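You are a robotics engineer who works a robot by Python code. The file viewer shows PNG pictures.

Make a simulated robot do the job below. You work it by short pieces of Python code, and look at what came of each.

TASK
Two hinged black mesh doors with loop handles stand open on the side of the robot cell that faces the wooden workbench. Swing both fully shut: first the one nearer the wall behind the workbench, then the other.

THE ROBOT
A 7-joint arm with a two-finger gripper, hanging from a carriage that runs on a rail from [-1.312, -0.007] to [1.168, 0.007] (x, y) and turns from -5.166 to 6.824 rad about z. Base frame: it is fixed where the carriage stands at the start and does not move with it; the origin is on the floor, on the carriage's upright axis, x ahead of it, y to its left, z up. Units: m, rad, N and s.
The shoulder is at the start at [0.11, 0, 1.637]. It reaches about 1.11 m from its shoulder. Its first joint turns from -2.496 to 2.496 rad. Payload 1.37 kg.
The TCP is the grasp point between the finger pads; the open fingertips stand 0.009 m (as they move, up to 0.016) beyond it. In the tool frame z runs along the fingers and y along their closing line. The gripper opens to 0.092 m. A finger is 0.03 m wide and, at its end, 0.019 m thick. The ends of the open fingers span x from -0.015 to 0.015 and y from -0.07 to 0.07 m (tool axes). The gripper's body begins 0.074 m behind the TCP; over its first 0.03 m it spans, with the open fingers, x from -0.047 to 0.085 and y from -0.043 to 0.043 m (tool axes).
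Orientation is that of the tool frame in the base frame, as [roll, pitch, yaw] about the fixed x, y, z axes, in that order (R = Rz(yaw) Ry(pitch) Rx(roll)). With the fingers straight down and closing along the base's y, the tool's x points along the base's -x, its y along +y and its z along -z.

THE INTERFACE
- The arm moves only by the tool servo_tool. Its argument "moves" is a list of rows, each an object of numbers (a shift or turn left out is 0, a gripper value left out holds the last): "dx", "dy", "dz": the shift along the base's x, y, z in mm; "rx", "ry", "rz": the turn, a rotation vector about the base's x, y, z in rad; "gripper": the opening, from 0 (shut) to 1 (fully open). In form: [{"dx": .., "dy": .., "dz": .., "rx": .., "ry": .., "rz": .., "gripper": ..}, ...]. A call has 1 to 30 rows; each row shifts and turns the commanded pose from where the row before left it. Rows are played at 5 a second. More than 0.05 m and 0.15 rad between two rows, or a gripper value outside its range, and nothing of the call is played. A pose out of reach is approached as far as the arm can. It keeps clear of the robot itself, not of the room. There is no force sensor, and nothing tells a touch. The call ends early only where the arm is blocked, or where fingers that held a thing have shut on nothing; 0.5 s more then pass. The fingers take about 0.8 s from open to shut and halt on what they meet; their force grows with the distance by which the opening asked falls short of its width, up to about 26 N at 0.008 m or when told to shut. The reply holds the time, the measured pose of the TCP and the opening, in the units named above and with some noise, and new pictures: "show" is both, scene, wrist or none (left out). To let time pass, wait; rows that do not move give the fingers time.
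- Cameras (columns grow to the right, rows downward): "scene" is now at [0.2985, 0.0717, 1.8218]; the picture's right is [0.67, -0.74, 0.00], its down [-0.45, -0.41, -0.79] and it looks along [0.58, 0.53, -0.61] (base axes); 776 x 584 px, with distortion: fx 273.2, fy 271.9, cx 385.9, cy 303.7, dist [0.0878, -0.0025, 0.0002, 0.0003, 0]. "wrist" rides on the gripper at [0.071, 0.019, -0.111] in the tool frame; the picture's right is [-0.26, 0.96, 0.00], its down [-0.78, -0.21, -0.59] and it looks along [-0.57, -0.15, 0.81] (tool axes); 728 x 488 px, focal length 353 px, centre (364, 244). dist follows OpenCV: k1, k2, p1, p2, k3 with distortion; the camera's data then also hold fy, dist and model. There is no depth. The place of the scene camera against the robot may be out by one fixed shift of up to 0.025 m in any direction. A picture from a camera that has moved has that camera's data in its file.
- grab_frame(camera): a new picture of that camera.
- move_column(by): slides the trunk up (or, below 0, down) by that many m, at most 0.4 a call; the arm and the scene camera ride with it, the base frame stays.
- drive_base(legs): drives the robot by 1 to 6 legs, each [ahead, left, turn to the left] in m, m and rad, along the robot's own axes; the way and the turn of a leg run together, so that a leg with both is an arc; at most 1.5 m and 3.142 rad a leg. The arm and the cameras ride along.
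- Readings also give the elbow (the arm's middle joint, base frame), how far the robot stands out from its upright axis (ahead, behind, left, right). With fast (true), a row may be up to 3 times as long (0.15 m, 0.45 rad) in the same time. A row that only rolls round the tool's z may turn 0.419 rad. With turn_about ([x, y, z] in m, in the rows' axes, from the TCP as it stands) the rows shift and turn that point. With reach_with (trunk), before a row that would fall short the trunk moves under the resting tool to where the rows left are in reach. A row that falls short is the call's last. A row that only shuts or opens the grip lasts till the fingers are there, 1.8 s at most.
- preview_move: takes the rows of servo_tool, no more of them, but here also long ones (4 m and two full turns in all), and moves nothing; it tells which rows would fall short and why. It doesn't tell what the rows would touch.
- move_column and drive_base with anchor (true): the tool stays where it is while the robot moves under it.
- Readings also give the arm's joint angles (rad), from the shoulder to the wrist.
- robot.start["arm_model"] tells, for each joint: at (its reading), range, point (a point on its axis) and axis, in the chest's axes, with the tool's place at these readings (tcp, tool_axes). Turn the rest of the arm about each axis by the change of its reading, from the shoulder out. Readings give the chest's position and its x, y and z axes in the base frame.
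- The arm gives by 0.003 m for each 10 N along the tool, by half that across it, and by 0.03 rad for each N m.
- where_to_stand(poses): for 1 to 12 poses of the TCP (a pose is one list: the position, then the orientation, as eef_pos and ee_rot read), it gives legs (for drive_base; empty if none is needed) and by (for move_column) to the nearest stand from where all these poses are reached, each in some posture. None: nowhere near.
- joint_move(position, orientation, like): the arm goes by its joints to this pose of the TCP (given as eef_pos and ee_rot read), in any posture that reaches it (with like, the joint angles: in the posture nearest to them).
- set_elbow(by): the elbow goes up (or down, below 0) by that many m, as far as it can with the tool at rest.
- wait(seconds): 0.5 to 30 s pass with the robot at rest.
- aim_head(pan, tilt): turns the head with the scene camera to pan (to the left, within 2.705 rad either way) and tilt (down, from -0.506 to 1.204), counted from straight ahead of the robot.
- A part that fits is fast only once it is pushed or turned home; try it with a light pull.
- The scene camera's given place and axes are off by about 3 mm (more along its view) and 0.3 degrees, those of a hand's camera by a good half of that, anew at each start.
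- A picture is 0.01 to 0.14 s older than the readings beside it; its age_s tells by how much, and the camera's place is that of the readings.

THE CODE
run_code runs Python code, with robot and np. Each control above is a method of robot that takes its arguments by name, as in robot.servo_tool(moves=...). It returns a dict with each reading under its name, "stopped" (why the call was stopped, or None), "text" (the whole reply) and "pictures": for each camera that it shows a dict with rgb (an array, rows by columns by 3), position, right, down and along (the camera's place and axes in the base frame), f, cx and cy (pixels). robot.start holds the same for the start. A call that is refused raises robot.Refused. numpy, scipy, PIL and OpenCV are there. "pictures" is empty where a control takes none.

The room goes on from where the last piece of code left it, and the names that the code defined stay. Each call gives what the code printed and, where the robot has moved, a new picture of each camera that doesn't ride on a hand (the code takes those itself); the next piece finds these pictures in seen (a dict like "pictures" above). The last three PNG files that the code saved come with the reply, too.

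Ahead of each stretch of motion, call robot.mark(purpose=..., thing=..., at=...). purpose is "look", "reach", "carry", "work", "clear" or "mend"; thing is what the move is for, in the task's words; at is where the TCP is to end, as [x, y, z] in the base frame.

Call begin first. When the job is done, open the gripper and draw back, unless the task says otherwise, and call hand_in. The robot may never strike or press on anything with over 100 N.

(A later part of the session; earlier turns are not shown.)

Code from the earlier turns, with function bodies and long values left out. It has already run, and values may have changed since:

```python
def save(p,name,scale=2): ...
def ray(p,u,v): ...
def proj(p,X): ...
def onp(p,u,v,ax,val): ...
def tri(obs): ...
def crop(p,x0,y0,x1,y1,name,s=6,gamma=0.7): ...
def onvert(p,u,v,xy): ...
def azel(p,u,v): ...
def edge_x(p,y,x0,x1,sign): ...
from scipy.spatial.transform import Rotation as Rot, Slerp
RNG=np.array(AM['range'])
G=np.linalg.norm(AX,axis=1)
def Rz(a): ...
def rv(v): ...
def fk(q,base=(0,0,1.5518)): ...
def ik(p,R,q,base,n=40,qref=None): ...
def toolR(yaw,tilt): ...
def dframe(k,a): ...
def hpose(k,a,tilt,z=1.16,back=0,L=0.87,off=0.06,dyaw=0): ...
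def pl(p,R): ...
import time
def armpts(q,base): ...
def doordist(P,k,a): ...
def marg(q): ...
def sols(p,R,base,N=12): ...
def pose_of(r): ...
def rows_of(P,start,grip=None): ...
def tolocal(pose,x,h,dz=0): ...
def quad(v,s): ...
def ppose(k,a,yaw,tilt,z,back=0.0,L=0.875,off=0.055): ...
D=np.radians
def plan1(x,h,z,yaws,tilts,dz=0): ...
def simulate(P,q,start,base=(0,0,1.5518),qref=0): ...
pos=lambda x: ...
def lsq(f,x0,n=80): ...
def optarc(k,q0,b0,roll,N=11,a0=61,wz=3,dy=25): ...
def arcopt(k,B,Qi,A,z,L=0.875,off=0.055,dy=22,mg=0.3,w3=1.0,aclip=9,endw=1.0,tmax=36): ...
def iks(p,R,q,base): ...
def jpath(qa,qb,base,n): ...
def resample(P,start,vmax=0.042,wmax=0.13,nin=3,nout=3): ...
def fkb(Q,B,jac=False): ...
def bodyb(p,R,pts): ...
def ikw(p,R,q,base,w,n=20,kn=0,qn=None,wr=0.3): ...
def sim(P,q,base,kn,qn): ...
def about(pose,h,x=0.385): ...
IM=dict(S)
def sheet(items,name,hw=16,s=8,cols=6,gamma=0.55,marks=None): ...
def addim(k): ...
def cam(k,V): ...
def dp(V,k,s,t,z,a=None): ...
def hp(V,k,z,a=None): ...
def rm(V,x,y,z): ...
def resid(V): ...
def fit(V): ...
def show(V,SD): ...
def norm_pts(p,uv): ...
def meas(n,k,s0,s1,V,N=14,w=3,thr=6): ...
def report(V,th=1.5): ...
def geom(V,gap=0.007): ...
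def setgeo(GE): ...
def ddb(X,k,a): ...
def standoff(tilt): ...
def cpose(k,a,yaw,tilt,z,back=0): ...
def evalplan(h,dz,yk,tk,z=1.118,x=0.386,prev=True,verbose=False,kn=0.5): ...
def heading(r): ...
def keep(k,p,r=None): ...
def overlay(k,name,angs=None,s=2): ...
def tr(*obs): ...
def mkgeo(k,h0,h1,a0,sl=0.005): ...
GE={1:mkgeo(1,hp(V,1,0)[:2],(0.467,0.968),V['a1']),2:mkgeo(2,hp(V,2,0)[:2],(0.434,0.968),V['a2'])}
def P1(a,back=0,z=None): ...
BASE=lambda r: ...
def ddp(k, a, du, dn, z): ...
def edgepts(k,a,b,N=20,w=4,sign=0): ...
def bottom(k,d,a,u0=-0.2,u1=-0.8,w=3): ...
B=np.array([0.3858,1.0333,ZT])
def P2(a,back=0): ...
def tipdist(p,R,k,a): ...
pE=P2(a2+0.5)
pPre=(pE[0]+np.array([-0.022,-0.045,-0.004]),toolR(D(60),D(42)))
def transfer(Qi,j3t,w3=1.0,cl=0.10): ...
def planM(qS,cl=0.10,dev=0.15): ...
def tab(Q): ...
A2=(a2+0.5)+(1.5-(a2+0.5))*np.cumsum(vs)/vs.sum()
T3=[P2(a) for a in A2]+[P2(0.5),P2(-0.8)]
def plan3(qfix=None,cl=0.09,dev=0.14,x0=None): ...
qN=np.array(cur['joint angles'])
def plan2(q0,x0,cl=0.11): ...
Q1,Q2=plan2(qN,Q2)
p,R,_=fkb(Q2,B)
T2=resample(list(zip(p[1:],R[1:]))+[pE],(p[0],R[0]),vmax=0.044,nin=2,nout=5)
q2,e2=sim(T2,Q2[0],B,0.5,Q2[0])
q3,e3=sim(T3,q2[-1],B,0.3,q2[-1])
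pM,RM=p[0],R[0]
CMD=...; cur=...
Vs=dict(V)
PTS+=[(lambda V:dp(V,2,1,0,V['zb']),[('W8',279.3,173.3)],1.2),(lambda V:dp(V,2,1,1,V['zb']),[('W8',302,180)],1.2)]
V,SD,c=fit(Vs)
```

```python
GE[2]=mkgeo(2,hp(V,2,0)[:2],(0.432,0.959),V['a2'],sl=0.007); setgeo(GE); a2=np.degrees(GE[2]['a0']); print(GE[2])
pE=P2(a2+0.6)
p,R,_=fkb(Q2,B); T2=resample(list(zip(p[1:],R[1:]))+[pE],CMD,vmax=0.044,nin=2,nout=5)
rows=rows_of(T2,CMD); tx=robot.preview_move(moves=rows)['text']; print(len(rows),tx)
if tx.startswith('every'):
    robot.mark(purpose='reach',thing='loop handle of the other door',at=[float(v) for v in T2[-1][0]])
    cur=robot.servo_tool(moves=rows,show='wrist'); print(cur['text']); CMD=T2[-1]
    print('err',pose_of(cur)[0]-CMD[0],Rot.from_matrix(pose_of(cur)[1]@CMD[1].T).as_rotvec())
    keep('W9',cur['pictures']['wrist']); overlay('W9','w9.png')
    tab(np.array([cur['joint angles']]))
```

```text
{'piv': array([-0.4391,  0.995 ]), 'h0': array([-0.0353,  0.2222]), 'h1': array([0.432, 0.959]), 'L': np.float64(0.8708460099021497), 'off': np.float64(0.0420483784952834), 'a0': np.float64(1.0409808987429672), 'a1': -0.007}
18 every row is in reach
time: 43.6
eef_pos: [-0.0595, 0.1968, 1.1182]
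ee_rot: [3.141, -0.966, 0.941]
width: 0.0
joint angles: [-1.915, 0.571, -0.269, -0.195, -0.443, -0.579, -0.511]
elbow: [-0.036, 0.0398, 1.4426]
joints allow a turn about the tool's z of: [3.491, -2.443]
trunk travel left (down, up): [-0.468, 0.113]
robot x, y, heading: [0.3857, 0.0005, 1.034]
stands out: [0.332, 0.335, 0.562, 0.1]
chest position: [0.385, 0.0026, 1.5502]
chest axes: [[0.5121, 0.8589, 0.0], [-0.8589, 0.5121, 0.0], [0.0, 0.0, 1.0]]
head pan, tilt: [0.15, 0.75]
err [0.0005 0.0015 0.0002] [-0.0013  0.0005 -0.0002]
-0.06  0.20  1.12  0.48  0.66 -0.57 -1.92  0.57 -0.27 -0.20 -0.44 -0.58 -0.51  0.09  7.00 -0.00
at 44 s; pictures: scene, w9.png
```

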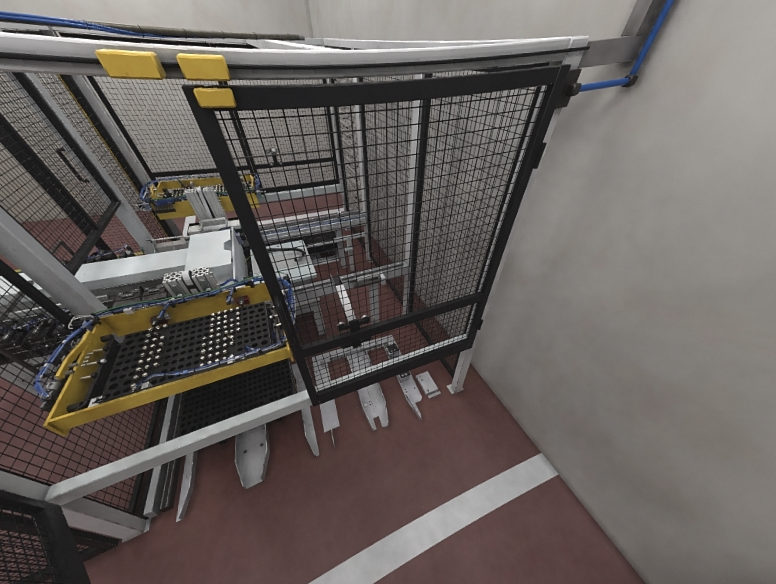

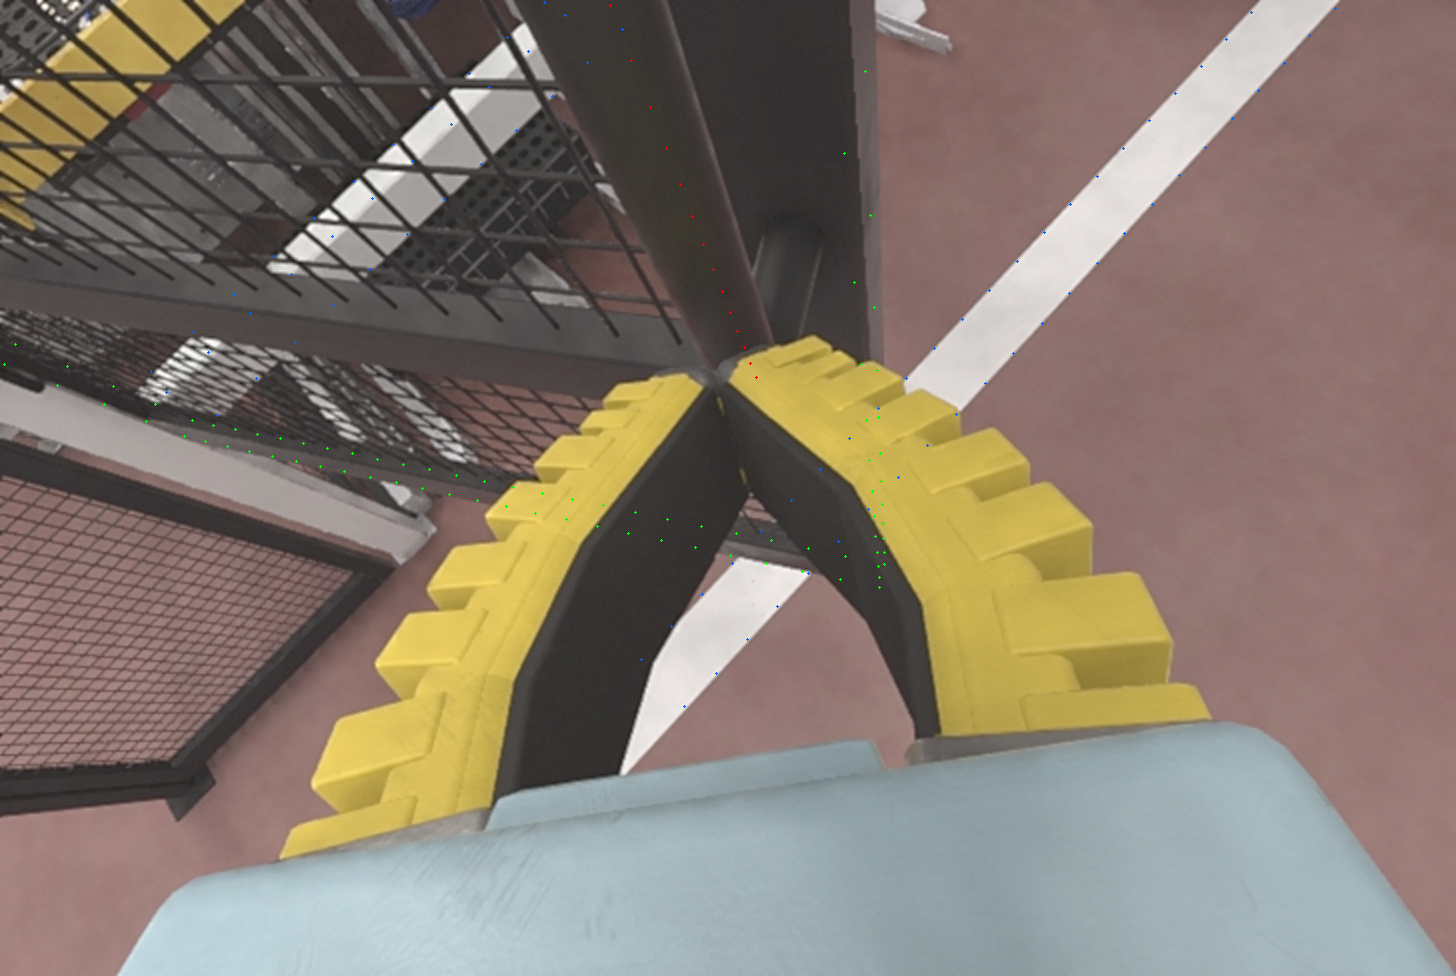

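```python
from scipy.optimize import brentq
aend=brentq(lambda a:ddp(2,D(a),0,0,0)[1]-0.9605,-3,3); print(aend,ddp(2,D(aend),0,0,0))
vs2=np.r_[8,11,17,24,32,39,44,[46]*10,np.linspace(43,4,13)]
A2=(a2+0.6)+(aend-(a2+0.6))*np.cumsum(vs2)/vs2.sum(); T3=[P2(a) for a in A2]
qc=np.array(cur['joint angles']); q3,e3=sim(T3,qc,B,0.3,qc); c=ddb(bodyb(*fkb(q3,B)),2,D(A2)); print(e3.max(),c.min(),np.abs(np.diff(q3,axis=0)).max(0).round(2),ddb(bodyb(*fkb(q3,B)),1,0.007).min())
rows=rows_of(T3,CMD); tx=robot.preview_move(moves=rows)['text'];print(tx,max(np.hypot(r['dx'],r['dy']) for r in rows),T3[-1][0])
if tx.startswith('every') and c.min()>0.05:
    robot.mark(purpose='work',thing='the other door',at=[float(v) for v in T3[-1][0]])
    cur=robot.servo_tool(moves=rows,show='both'); print(cur['text']); CMD=T3[-1]
    print('err',pose_of(cur)[0]-CMD[0],Rot.from_matrix(pose_of(cur)[1]@CMD[1].T).as_rotvec())
    keep('W10',cur['pictures']['wrist']); save(IM['W10'],'w10.png'); keep('j',cur['pictures']['scene'],cur)
    print(bottom('j',1,D(.5)),bottom('j',2,D(-.4),u0=-0.25))
```

```text
-0.4997259297701505 [0.4321 0.9605 0.    ]
4.7044791842897085e-05 0.08980850065159096 [0.27 0.01 0.14 0.02 0.15 0.03 0.04] 0.1190206799027656
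every row is in reach 46.09567365069709 [0.4281 0.9351 1.118 ]
time: 50.1
eef_pos: [0.4277, 0.9337, 1.1183]
ee_rot: [3.123, -1.373, 1.43]
width: 0.0
joint angles: [-0.019, 0.456, -0.401, -0.166, -2.475, -0.26, -0.585]
elbow: [0.4432, 0.5279, 1.3171]
joints allow a turn about the tool's z of: [4.887, -2.793]
trunk travel left (down, up): [-0.468, 0.113]
robot x, y, heading: [0.3857, 0.0004, 1.034]
stands out: [0.842, 0.14, 0.465, 0.1]
chest position: [0.3858, 0.001, 1.5494]
chest axes: [[0.512, 0.859, -0.0003], [-0.859, 0.512, 0.0], [0.0001, 0.0003, 1.0]]
head pan, tilt: [0.15, 0.75]
err [-0.0004 -0.0014  0.0003] [ 0.001  -0.0039 -0.0048]
(array([1.005 , 0.0061]), np.int64(34)) (array([1.0035, 0.0048]), np.int64(27))
at 50 s; pictures: scene, w10.png
```

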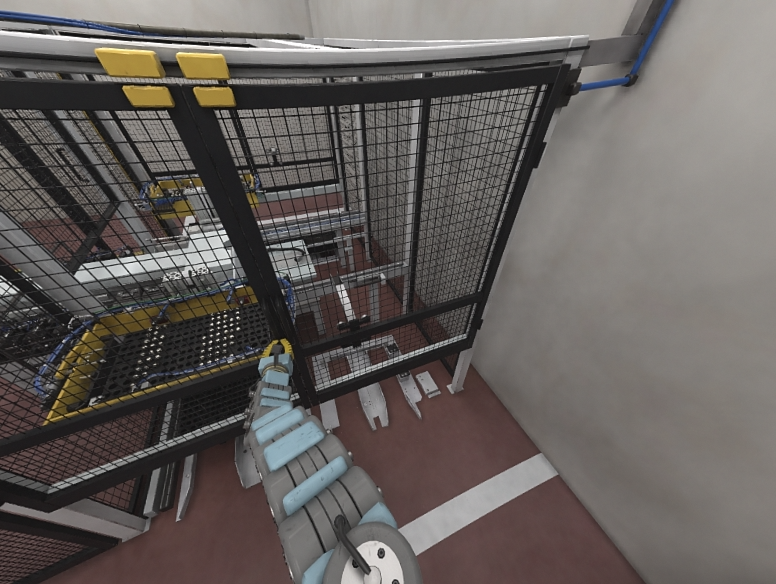

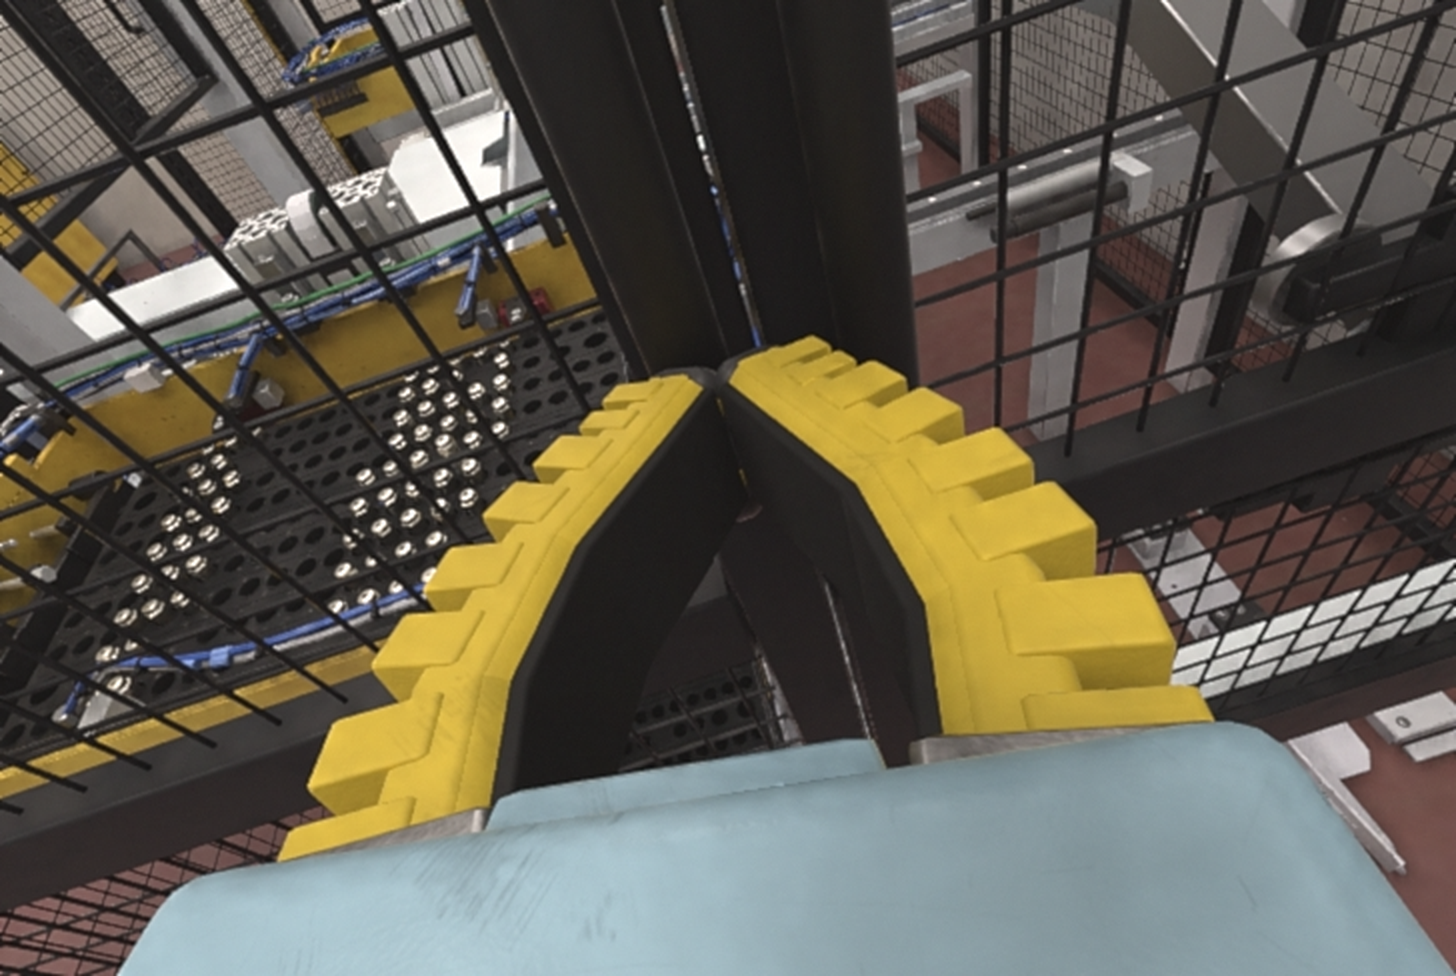

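```python
crop(IM['W10'],0,0,728,488,'c1.png',2,0.45); crop(IM['j'],60,30,300,140,'c2.png',6,0.5)
c=cam('W10',V)
for y in (20,60,100,140):
    g=IM['W10']['rgb'][y-1:y+2].astype(float).mean((0,2))
    print(y,[(round(x,1),azel(c,x,y)[0]) for x in [edge_x(IM['W10'],y,int(445+y*.075)-5,int(445+y*.075)+5,1)]])
crop(IM['W10'],220,0,480,190,'c3.png',5,0.4)
```

```text
20 [(np.float64(446.0), np.float64(70.57))]
60 [(np.float64(449.0), np.float64(70.58))]
100 [(np.float64(455.6), np.float64(70.02))]
140 [(np.float64(454.8), np.float64(70.66))]
at 50 s; pictures: c1.png, c2.png, c3.png
```

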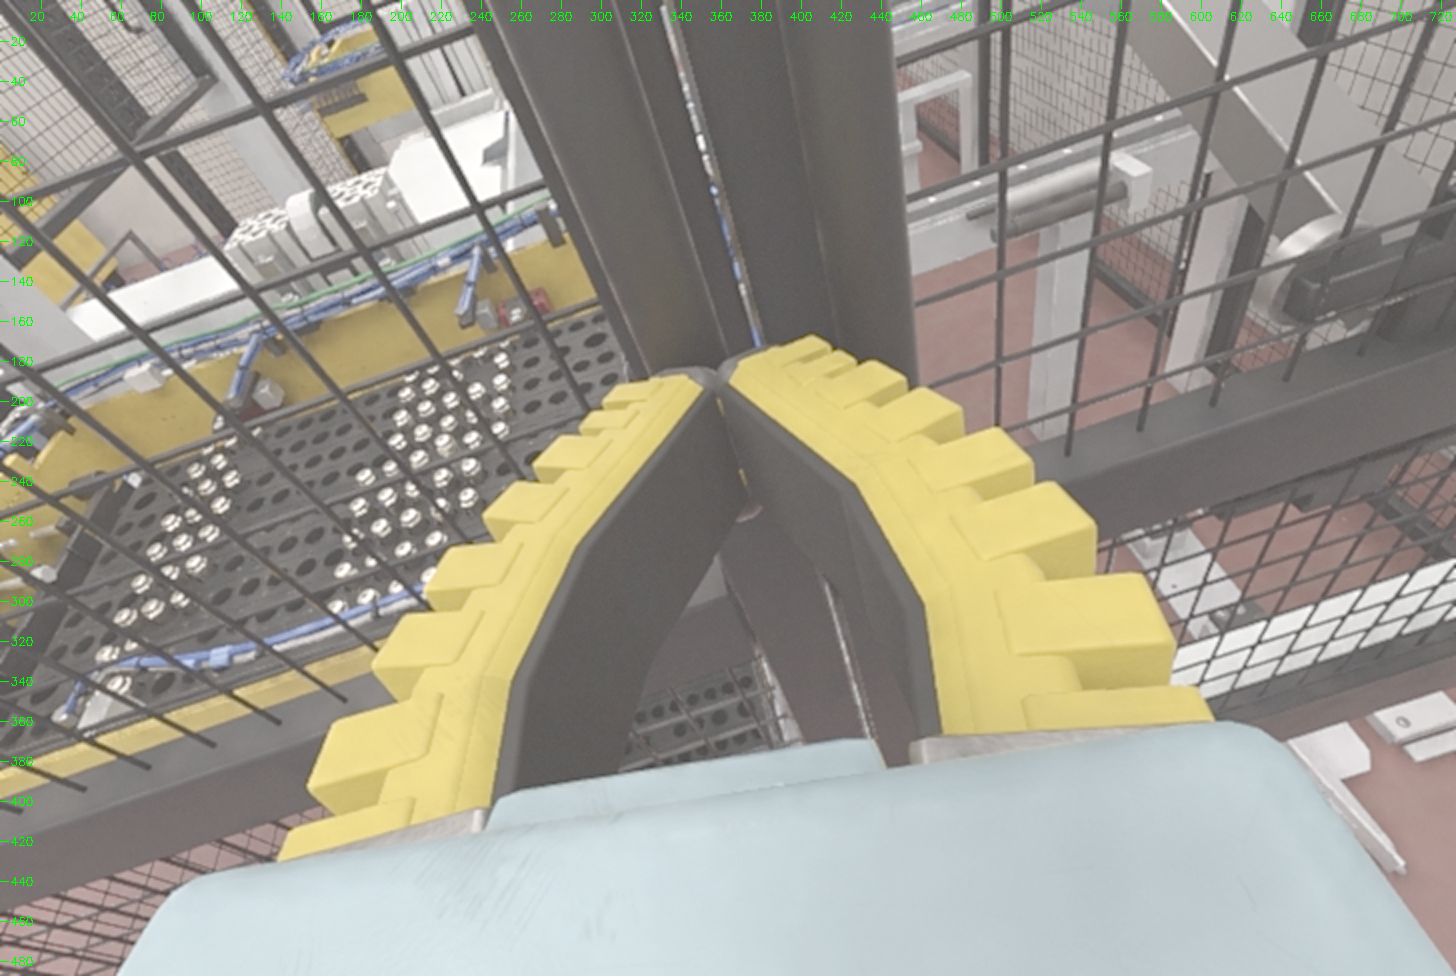

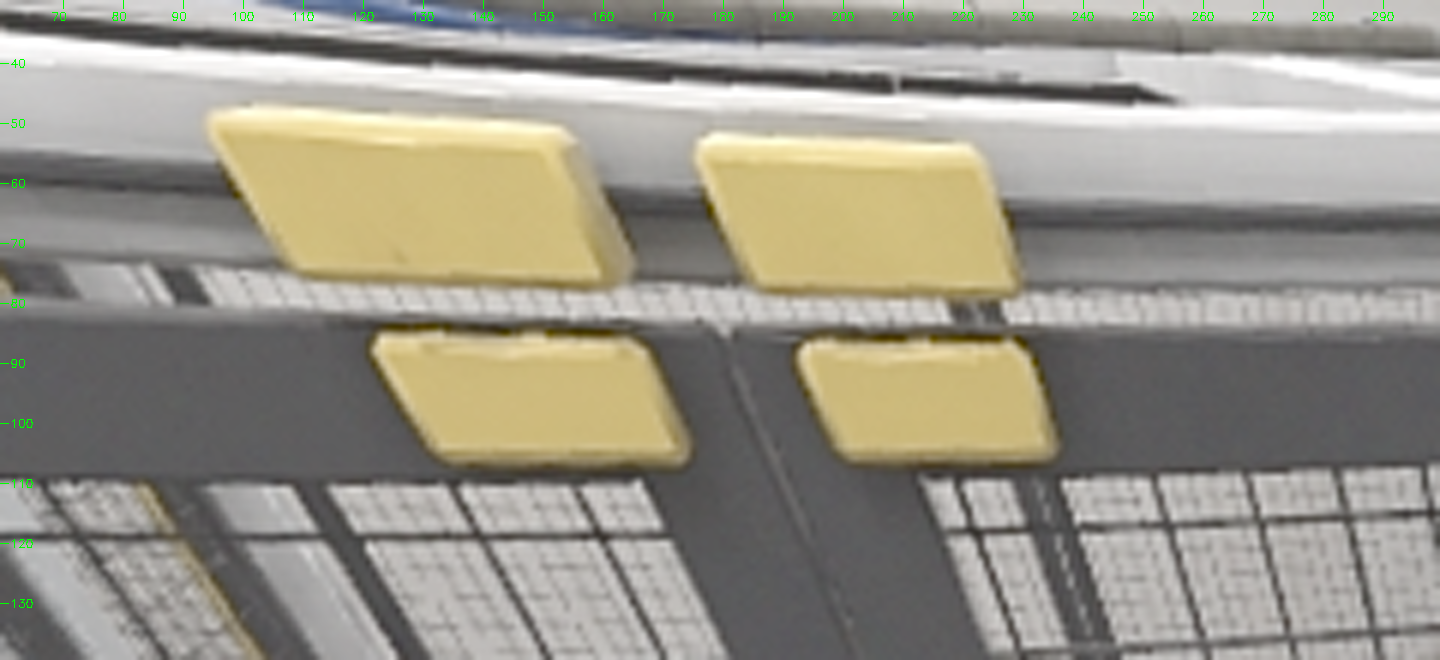

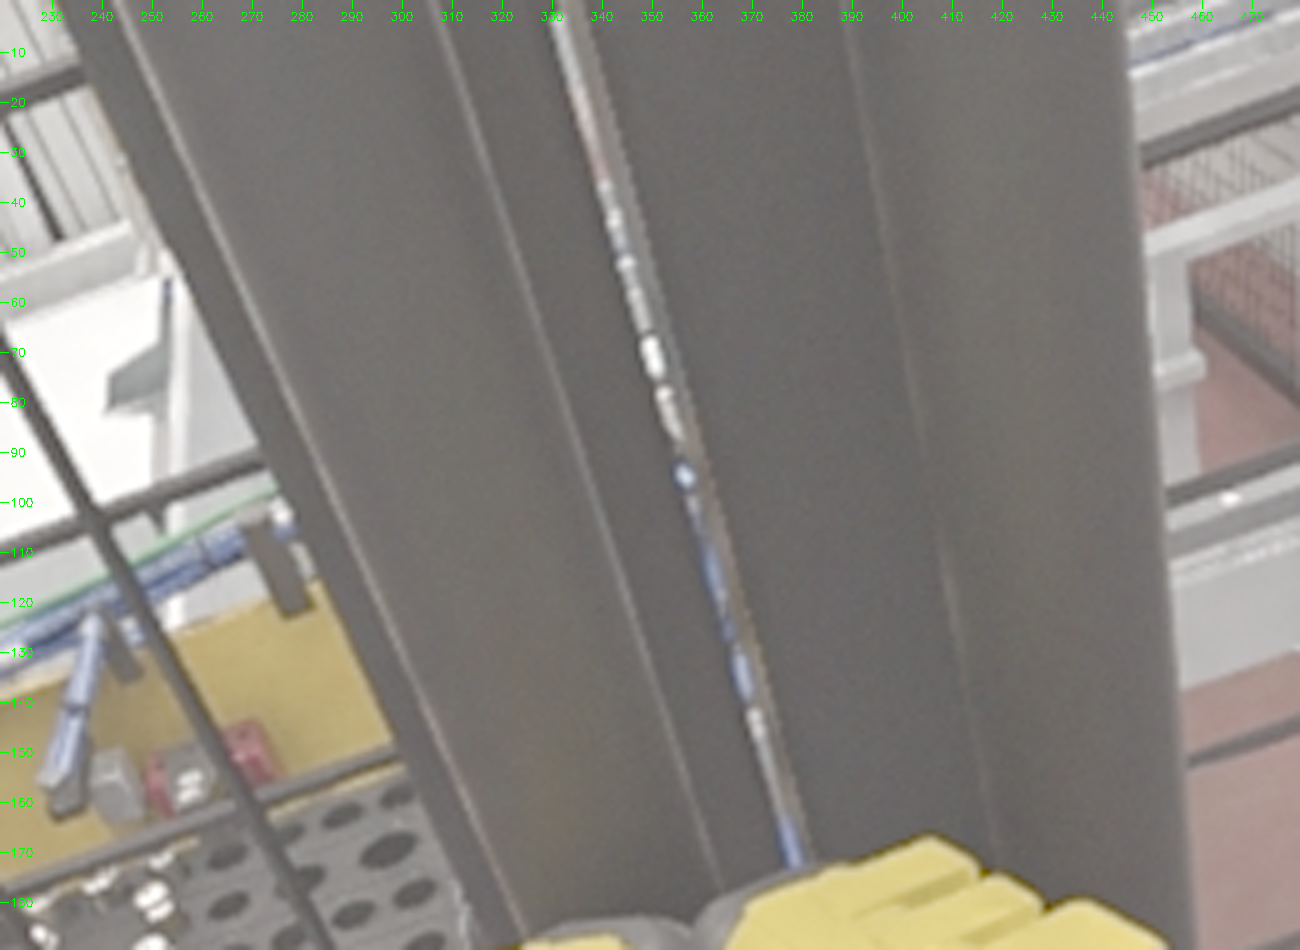

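```python
def edge_y(p,x,y0,y1,sign):
    q=dict(rgb=p['rgb'].transpose(1,0,2)); return edge_x(q,x,y0,y1,sign)
c=cam('W10',V); im=IM['W10']
def line(xa,ya,xb,yb,sign):
    return [(x,edge_y(im,x,int(np.interp(x,[xa,xb],[ya,yb]))-4,int(np.interp(x,[xa,xb],[ya,yb]))+5,sign)) for x in range(xa,xb,6)]
for nm,e1,e2,y1 in [('rail lower edge',line(552,267,724,216,1),line(3,452,140,408,1),1.005),('rail top back edge',line(525,220,724,163,-1),line(3,395,180,337,-1),1.028)]:
    z=np.median([onp(c,u,v,1,y1)[2] for u,v in e1])
    print(nm,z,np.median([onp(c,u,v,2,z) for u,v in e1],0),np.median([onp(c,u,v,2,z) for u,v in e2],0))
```

```text
code5:7: RuntimeWarning: invalid value encountered in scalar divide
  return x0+0.5+(ww*np.arange(lo,hi)).sum()/ww.sum()
rail lower edge 0.9289009267362649 [0.6422 1.005  0.9289] [0.1044 1.003  0.9289]
rail top back edge nan [nan nan nan] [nan nan nan]
at 50 s; pictures: none, as the robot has not moved
```

```python
qc=np.array(cur['joint angles'])
wp=[(CMD[0]+np.array([-0.003,-0.03,-0.002]),CMD[1]),(CMD[0]+np.array([-0.008,-0.12,-0.045]),toolR(D(80),D(9))),(CMD[0]+np.array([-0.012,-0.25,-0.14]),toolR(D(78),D(8)))]
T4=resample(wp,CMD,vmax=0.04,nin=2,nout=2)
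q4,e4=sim(T4,qc,B,0.3,qc); print(q4.round(2),e4.max())
back=np.array([CMD[0][1]-x[0][1] for x in T4]); gr=np.clip((back-0.045)/0.17,0,1)
rows=rows_of(T4,CMD,grip=gr); tx=robot.preview_move(moves=rows)['text']; print(tx,gr)
if tx.startswith('every') and e4.max()<0.002:
    robot.mark(purpose='clear',thing='the other door',at=[float(v) for v in T4[-1][0]])
    cur=robot.servo_tool(moves=rows,show='both'); print(cur['text']); CMD=T4[-1]
    keep('W11',cur['pictures']['wrist']); save(IM['W11'],'w11.png'); keep('k',cur['pictures']['scene'],cur)
    print(bottom('k',1,D(.5)),bottom('k',2,D(-.4),u0=-0.25))
```

```text
[[ 0.02  0.46 -0.43 -0.18 -2.47 -0.27 -0.56]
 [ 0.09  0.48 -0.5  -0.21 -2.44 -0.3  -0.5 ]
 [ 0.15  0.48 -0.55 -0.24 -2.44 -0.34 -0.45]
 [ 0.19  0.47 -0.59 -0.27 -2.43 -0.38 -0.4 ]
 [ 0.22  0.46 -0.62 -0.29 -2.44 -0.42 -0.36]
 [ 0.29  0.43 -0.63 -0.3  -2.5  -0.45 -0.39]
 [ 0.42  0.38 -0.63 -0.3  -2.65 -0.47 -0.48]
 [ 0.58  0.31 -0.61 -0.3  -2.86 -0.48 -0.6 ]
 [ 0.5   0.31 -0.57 -0.3  -2.86 -0.5  -0.59]
 [ 0.45  0.3  -0.55 -0.3  -2.86 -0.51 -0.57]] 0.018795063819231902
would fall short: row 7, 9, 10 (row 7: joint 3, 4 at its end (1 is at the shoulder); short by 0.025 m and 0.0 rad; another posture of the arm reaches the last pose; with reach_with the robot looks for a place from which the rows are in reach) [0.     0.     0.1374 0.3304 0.5147 0.6875 0.8603 1.     1.     1.    ]
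at 50 s; pictures: scene
```

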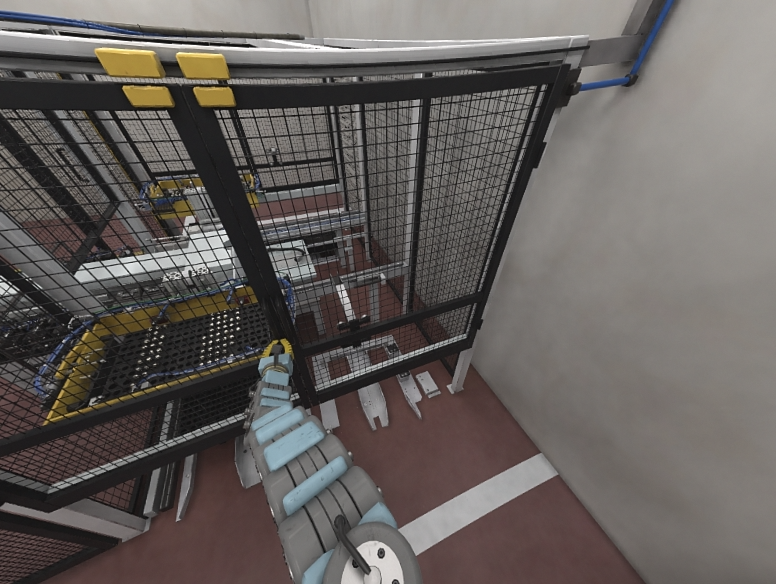

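```python
wp=[(CMD[0]+np.array([-0.003,-0.028,-0.004]),CMD[1]),(CMD[0]+np.array([-0.005,-0.11,-0.08]),toolR(D(76),D(7))),(CMD[0]+np.array([-0.005,-0.24,-0.21]),toolR(D(70),D(4)))]
T4=resample(wp,CMD,vmax=0.044,nin=2,nout=2)
q4,e4=sim(T4,qc,B,0.3,qc); print(q4.round(2),e4.max())
back=np.array([CMD[0][1]-x[0][1] for x in T4]); gr=np.clip((back-0.045)/0.16,0,1)
rows=rows_of(T4,CMD,grip=gr); tx=robot.preview_move(moves=rows)['text']; print(tx,gr)
if tx.startswith('every') and e4.max()<0.002:
    robot.mark(purpose='clear',thing='the other door',at=[float(v) for v in T4[-1][0]])
    cur=robot.servo_tool(moves=rows,show='both'); print(cur['text']); CMD=T4[-1]
    keep('W11',cur['pictures']['wrist']); crop(IM['W11'],0,0,728,488,'w11.png',2,0.7); keep('k',cur['pictures']['scene'],cur)
    print(bottom('k',1,D(.5)),bottom('k',2,D(-.4),u0=-0.25)); crop(IM['k'],230,260,380,430,'c1.png',6,0.55)
```

```text
[[ 0.02  0.46 -0.44 -0.18 -2.47 -0.27 -0.55]
 [ 0.08  0.47 -0.48 -0.21 -2.46 -0.31 -0.51]
 [ 0.09  0.44 -0.49 -0.22 -2.5  -0.35 -0.5 ]
 [ 0.09  0.42 -0.48 -0.23 -2.54 -0.4  -0.48]
 [ 0.08  0.39 -0.46 -0.24 -2.59 -0.43 -0.46]
 [ 0.05  0.36 -0.43 -0.24 -2.64 -0.46 -0.44]
 [ 0.02  0.34 -0.39 -0.24 -2.7  -0.49 -0.43]
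 [-0.02  0.3  -0.35 -0.23 -2.75 -0.51 -0.42]
 [-0.06  0.28 -0.31 -0.21 -2.78 -0.52 -0.41]
 [-0.09  0.27 -0.3  -0.2  -2.79 -0.52 -0.4 ]] 6.868371927833018e-05
every row is in reach [0.     0.     0.1348 0.3204 0.5026 0.6816 0.8607 1.     1.     1.    ]
time: 52.5
eef_pos: [0.4225, 0.6958, 0.9083]
ee_rot: [-3.131, -1.506, 1.209]
width: 0.0917
joint angles: [-0.164, 0.284, -0.278, -0.215, -2.73, -0.527, -0.353]
elbow: [0.3972, 0.3957, 1.1368]
joints allow a turn about the tool's z of: [3.316, -2.967]
trunk travel left (down, up): [-0.468, 0.113]
robot x, y, heading: [0.3857, 0.0004, 1.034]
stands out: [0.638, 0.14, 0.392, 0.1]
chest position: [0.386, 0.0016, 1.5506]
chest axes: [[0.5121, 0.8589, 0.0001], [-0.8589, 0.5121, 0.0], [-0.0001, -0.0001, 1.0]]
head pan, tilt: [0.15, 0.75]
(array([1.0055, 0.0061]), np.int64(34)) (array([1.0046, 0.0058]), np.int64(27))
at 52 s; pictures: scene, w11.png, c1.png
```

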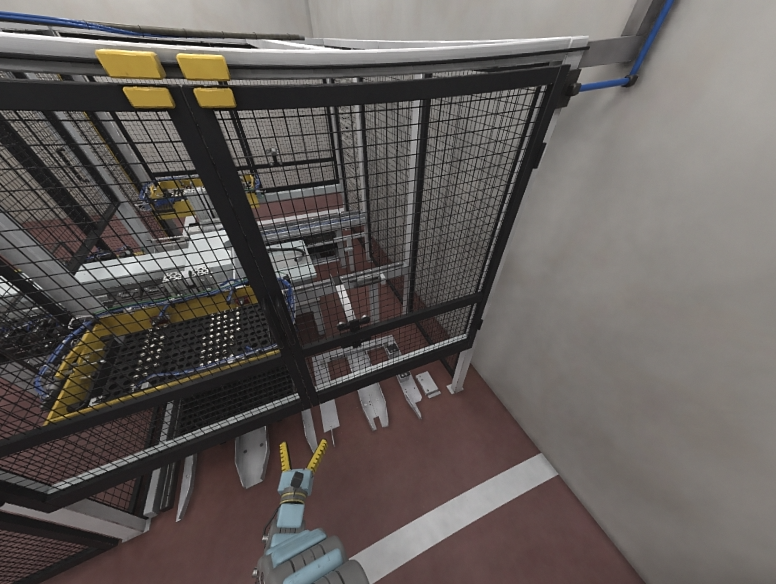

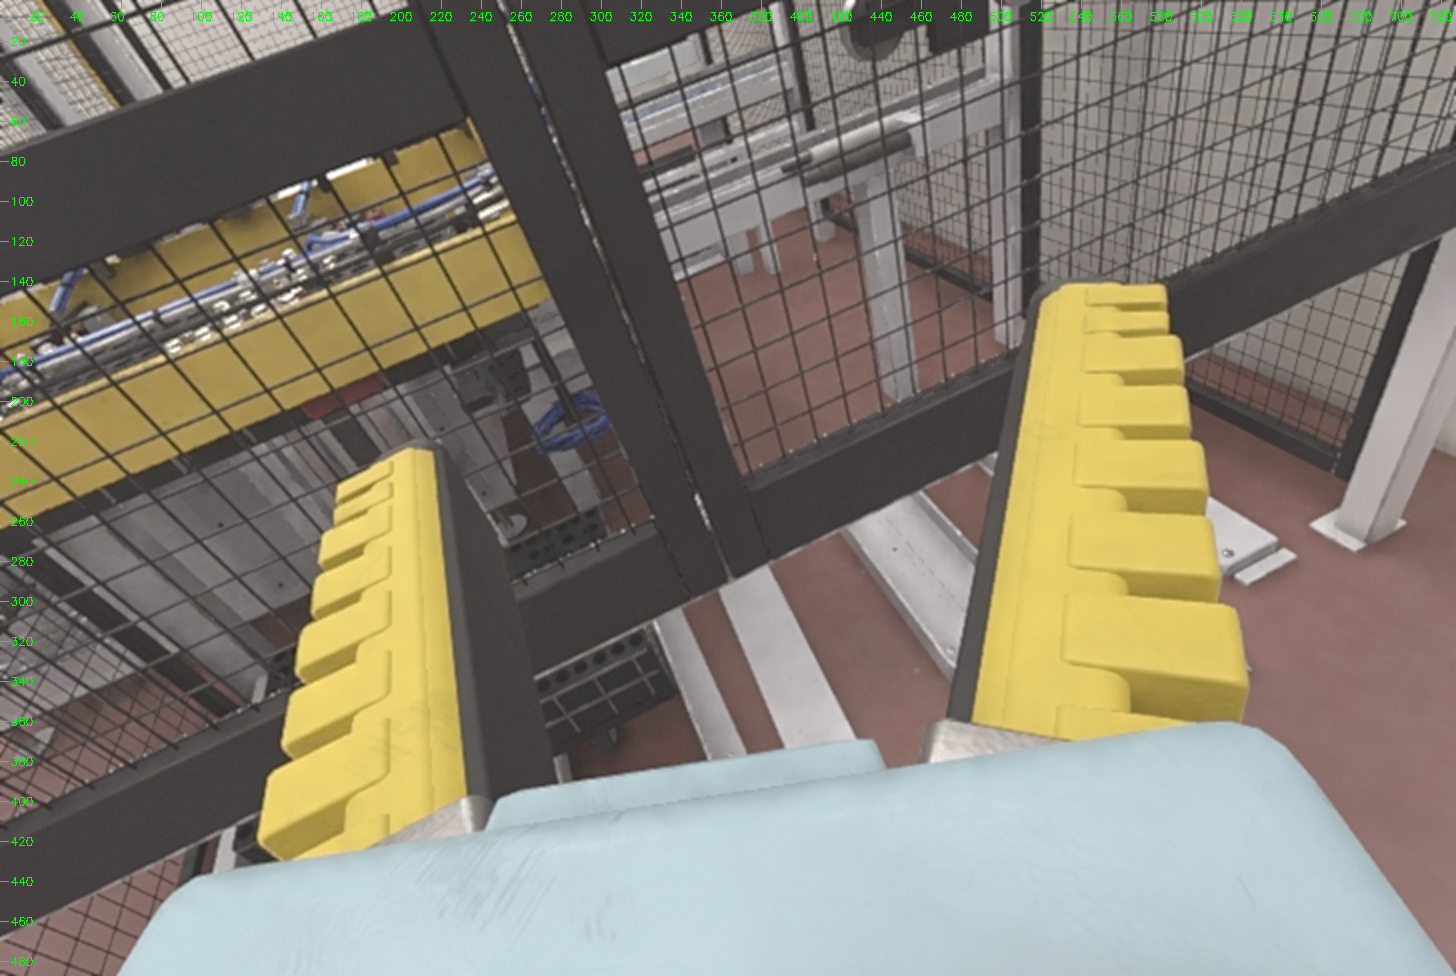

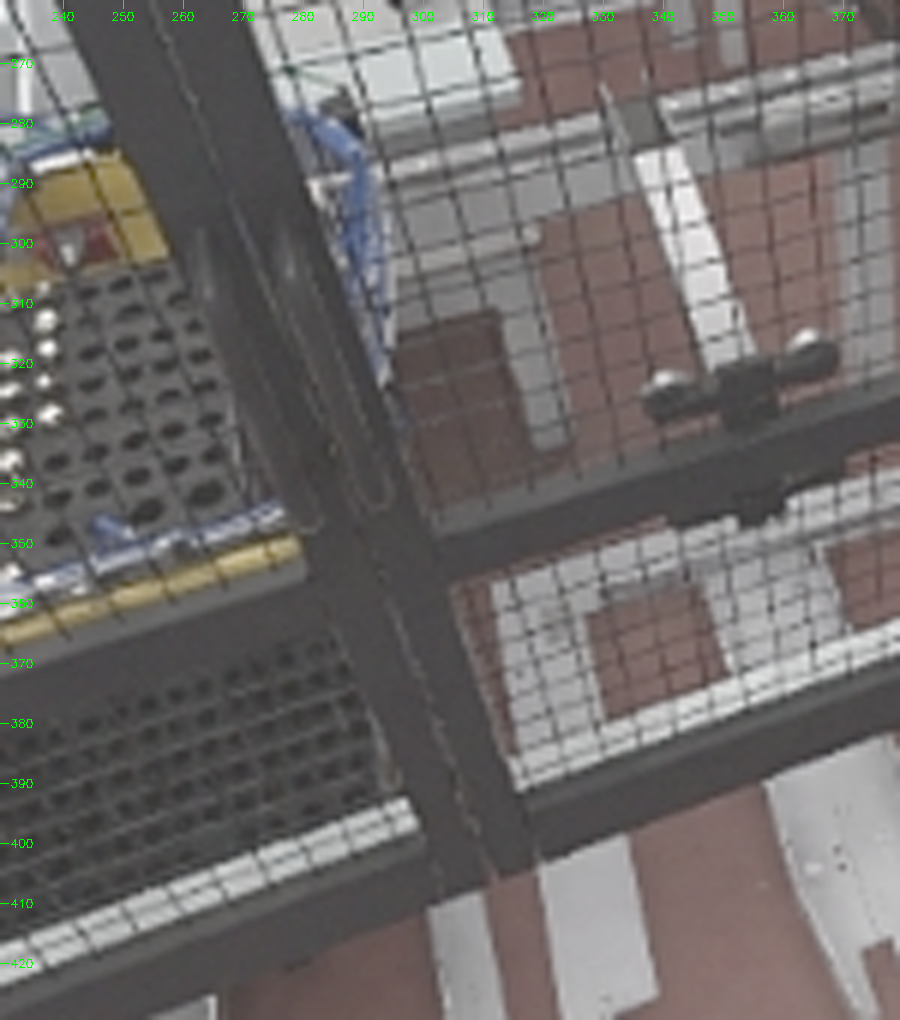

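```python
time.sleep(2)
keep('m',robot.grab_frame(camera='scene')['pictures']['scene'],cur)
print(bottom('m',1,D(.5)),bottom('m',2,D(-.4),u0=-0.25),V['sl']); save(IM['m'],'s9.png',1)
```

```text
(array([1.0052, 0.0068]), np.int64(35)) (array([1.0045, 0.0057]), np.int64(27)) 0.006733977626376475
at 52 s; pictures: s9.png
```

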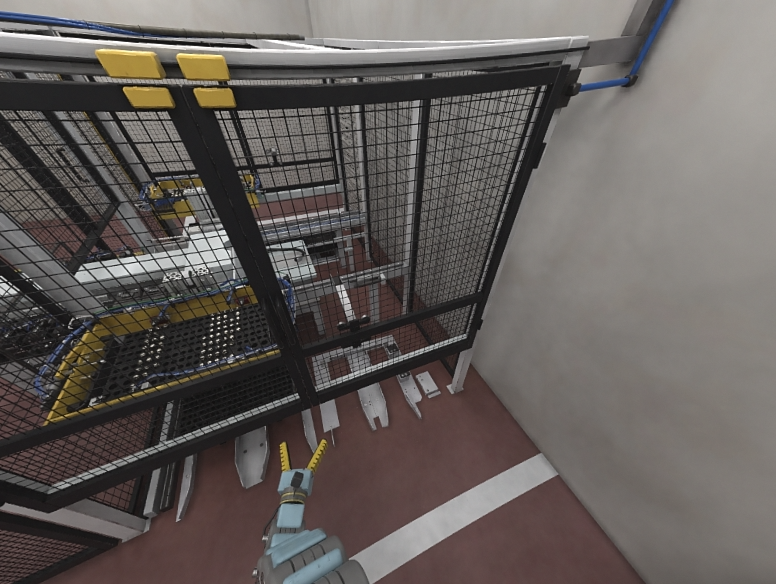

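Request:
hand_in()

```text
Handed in.
```

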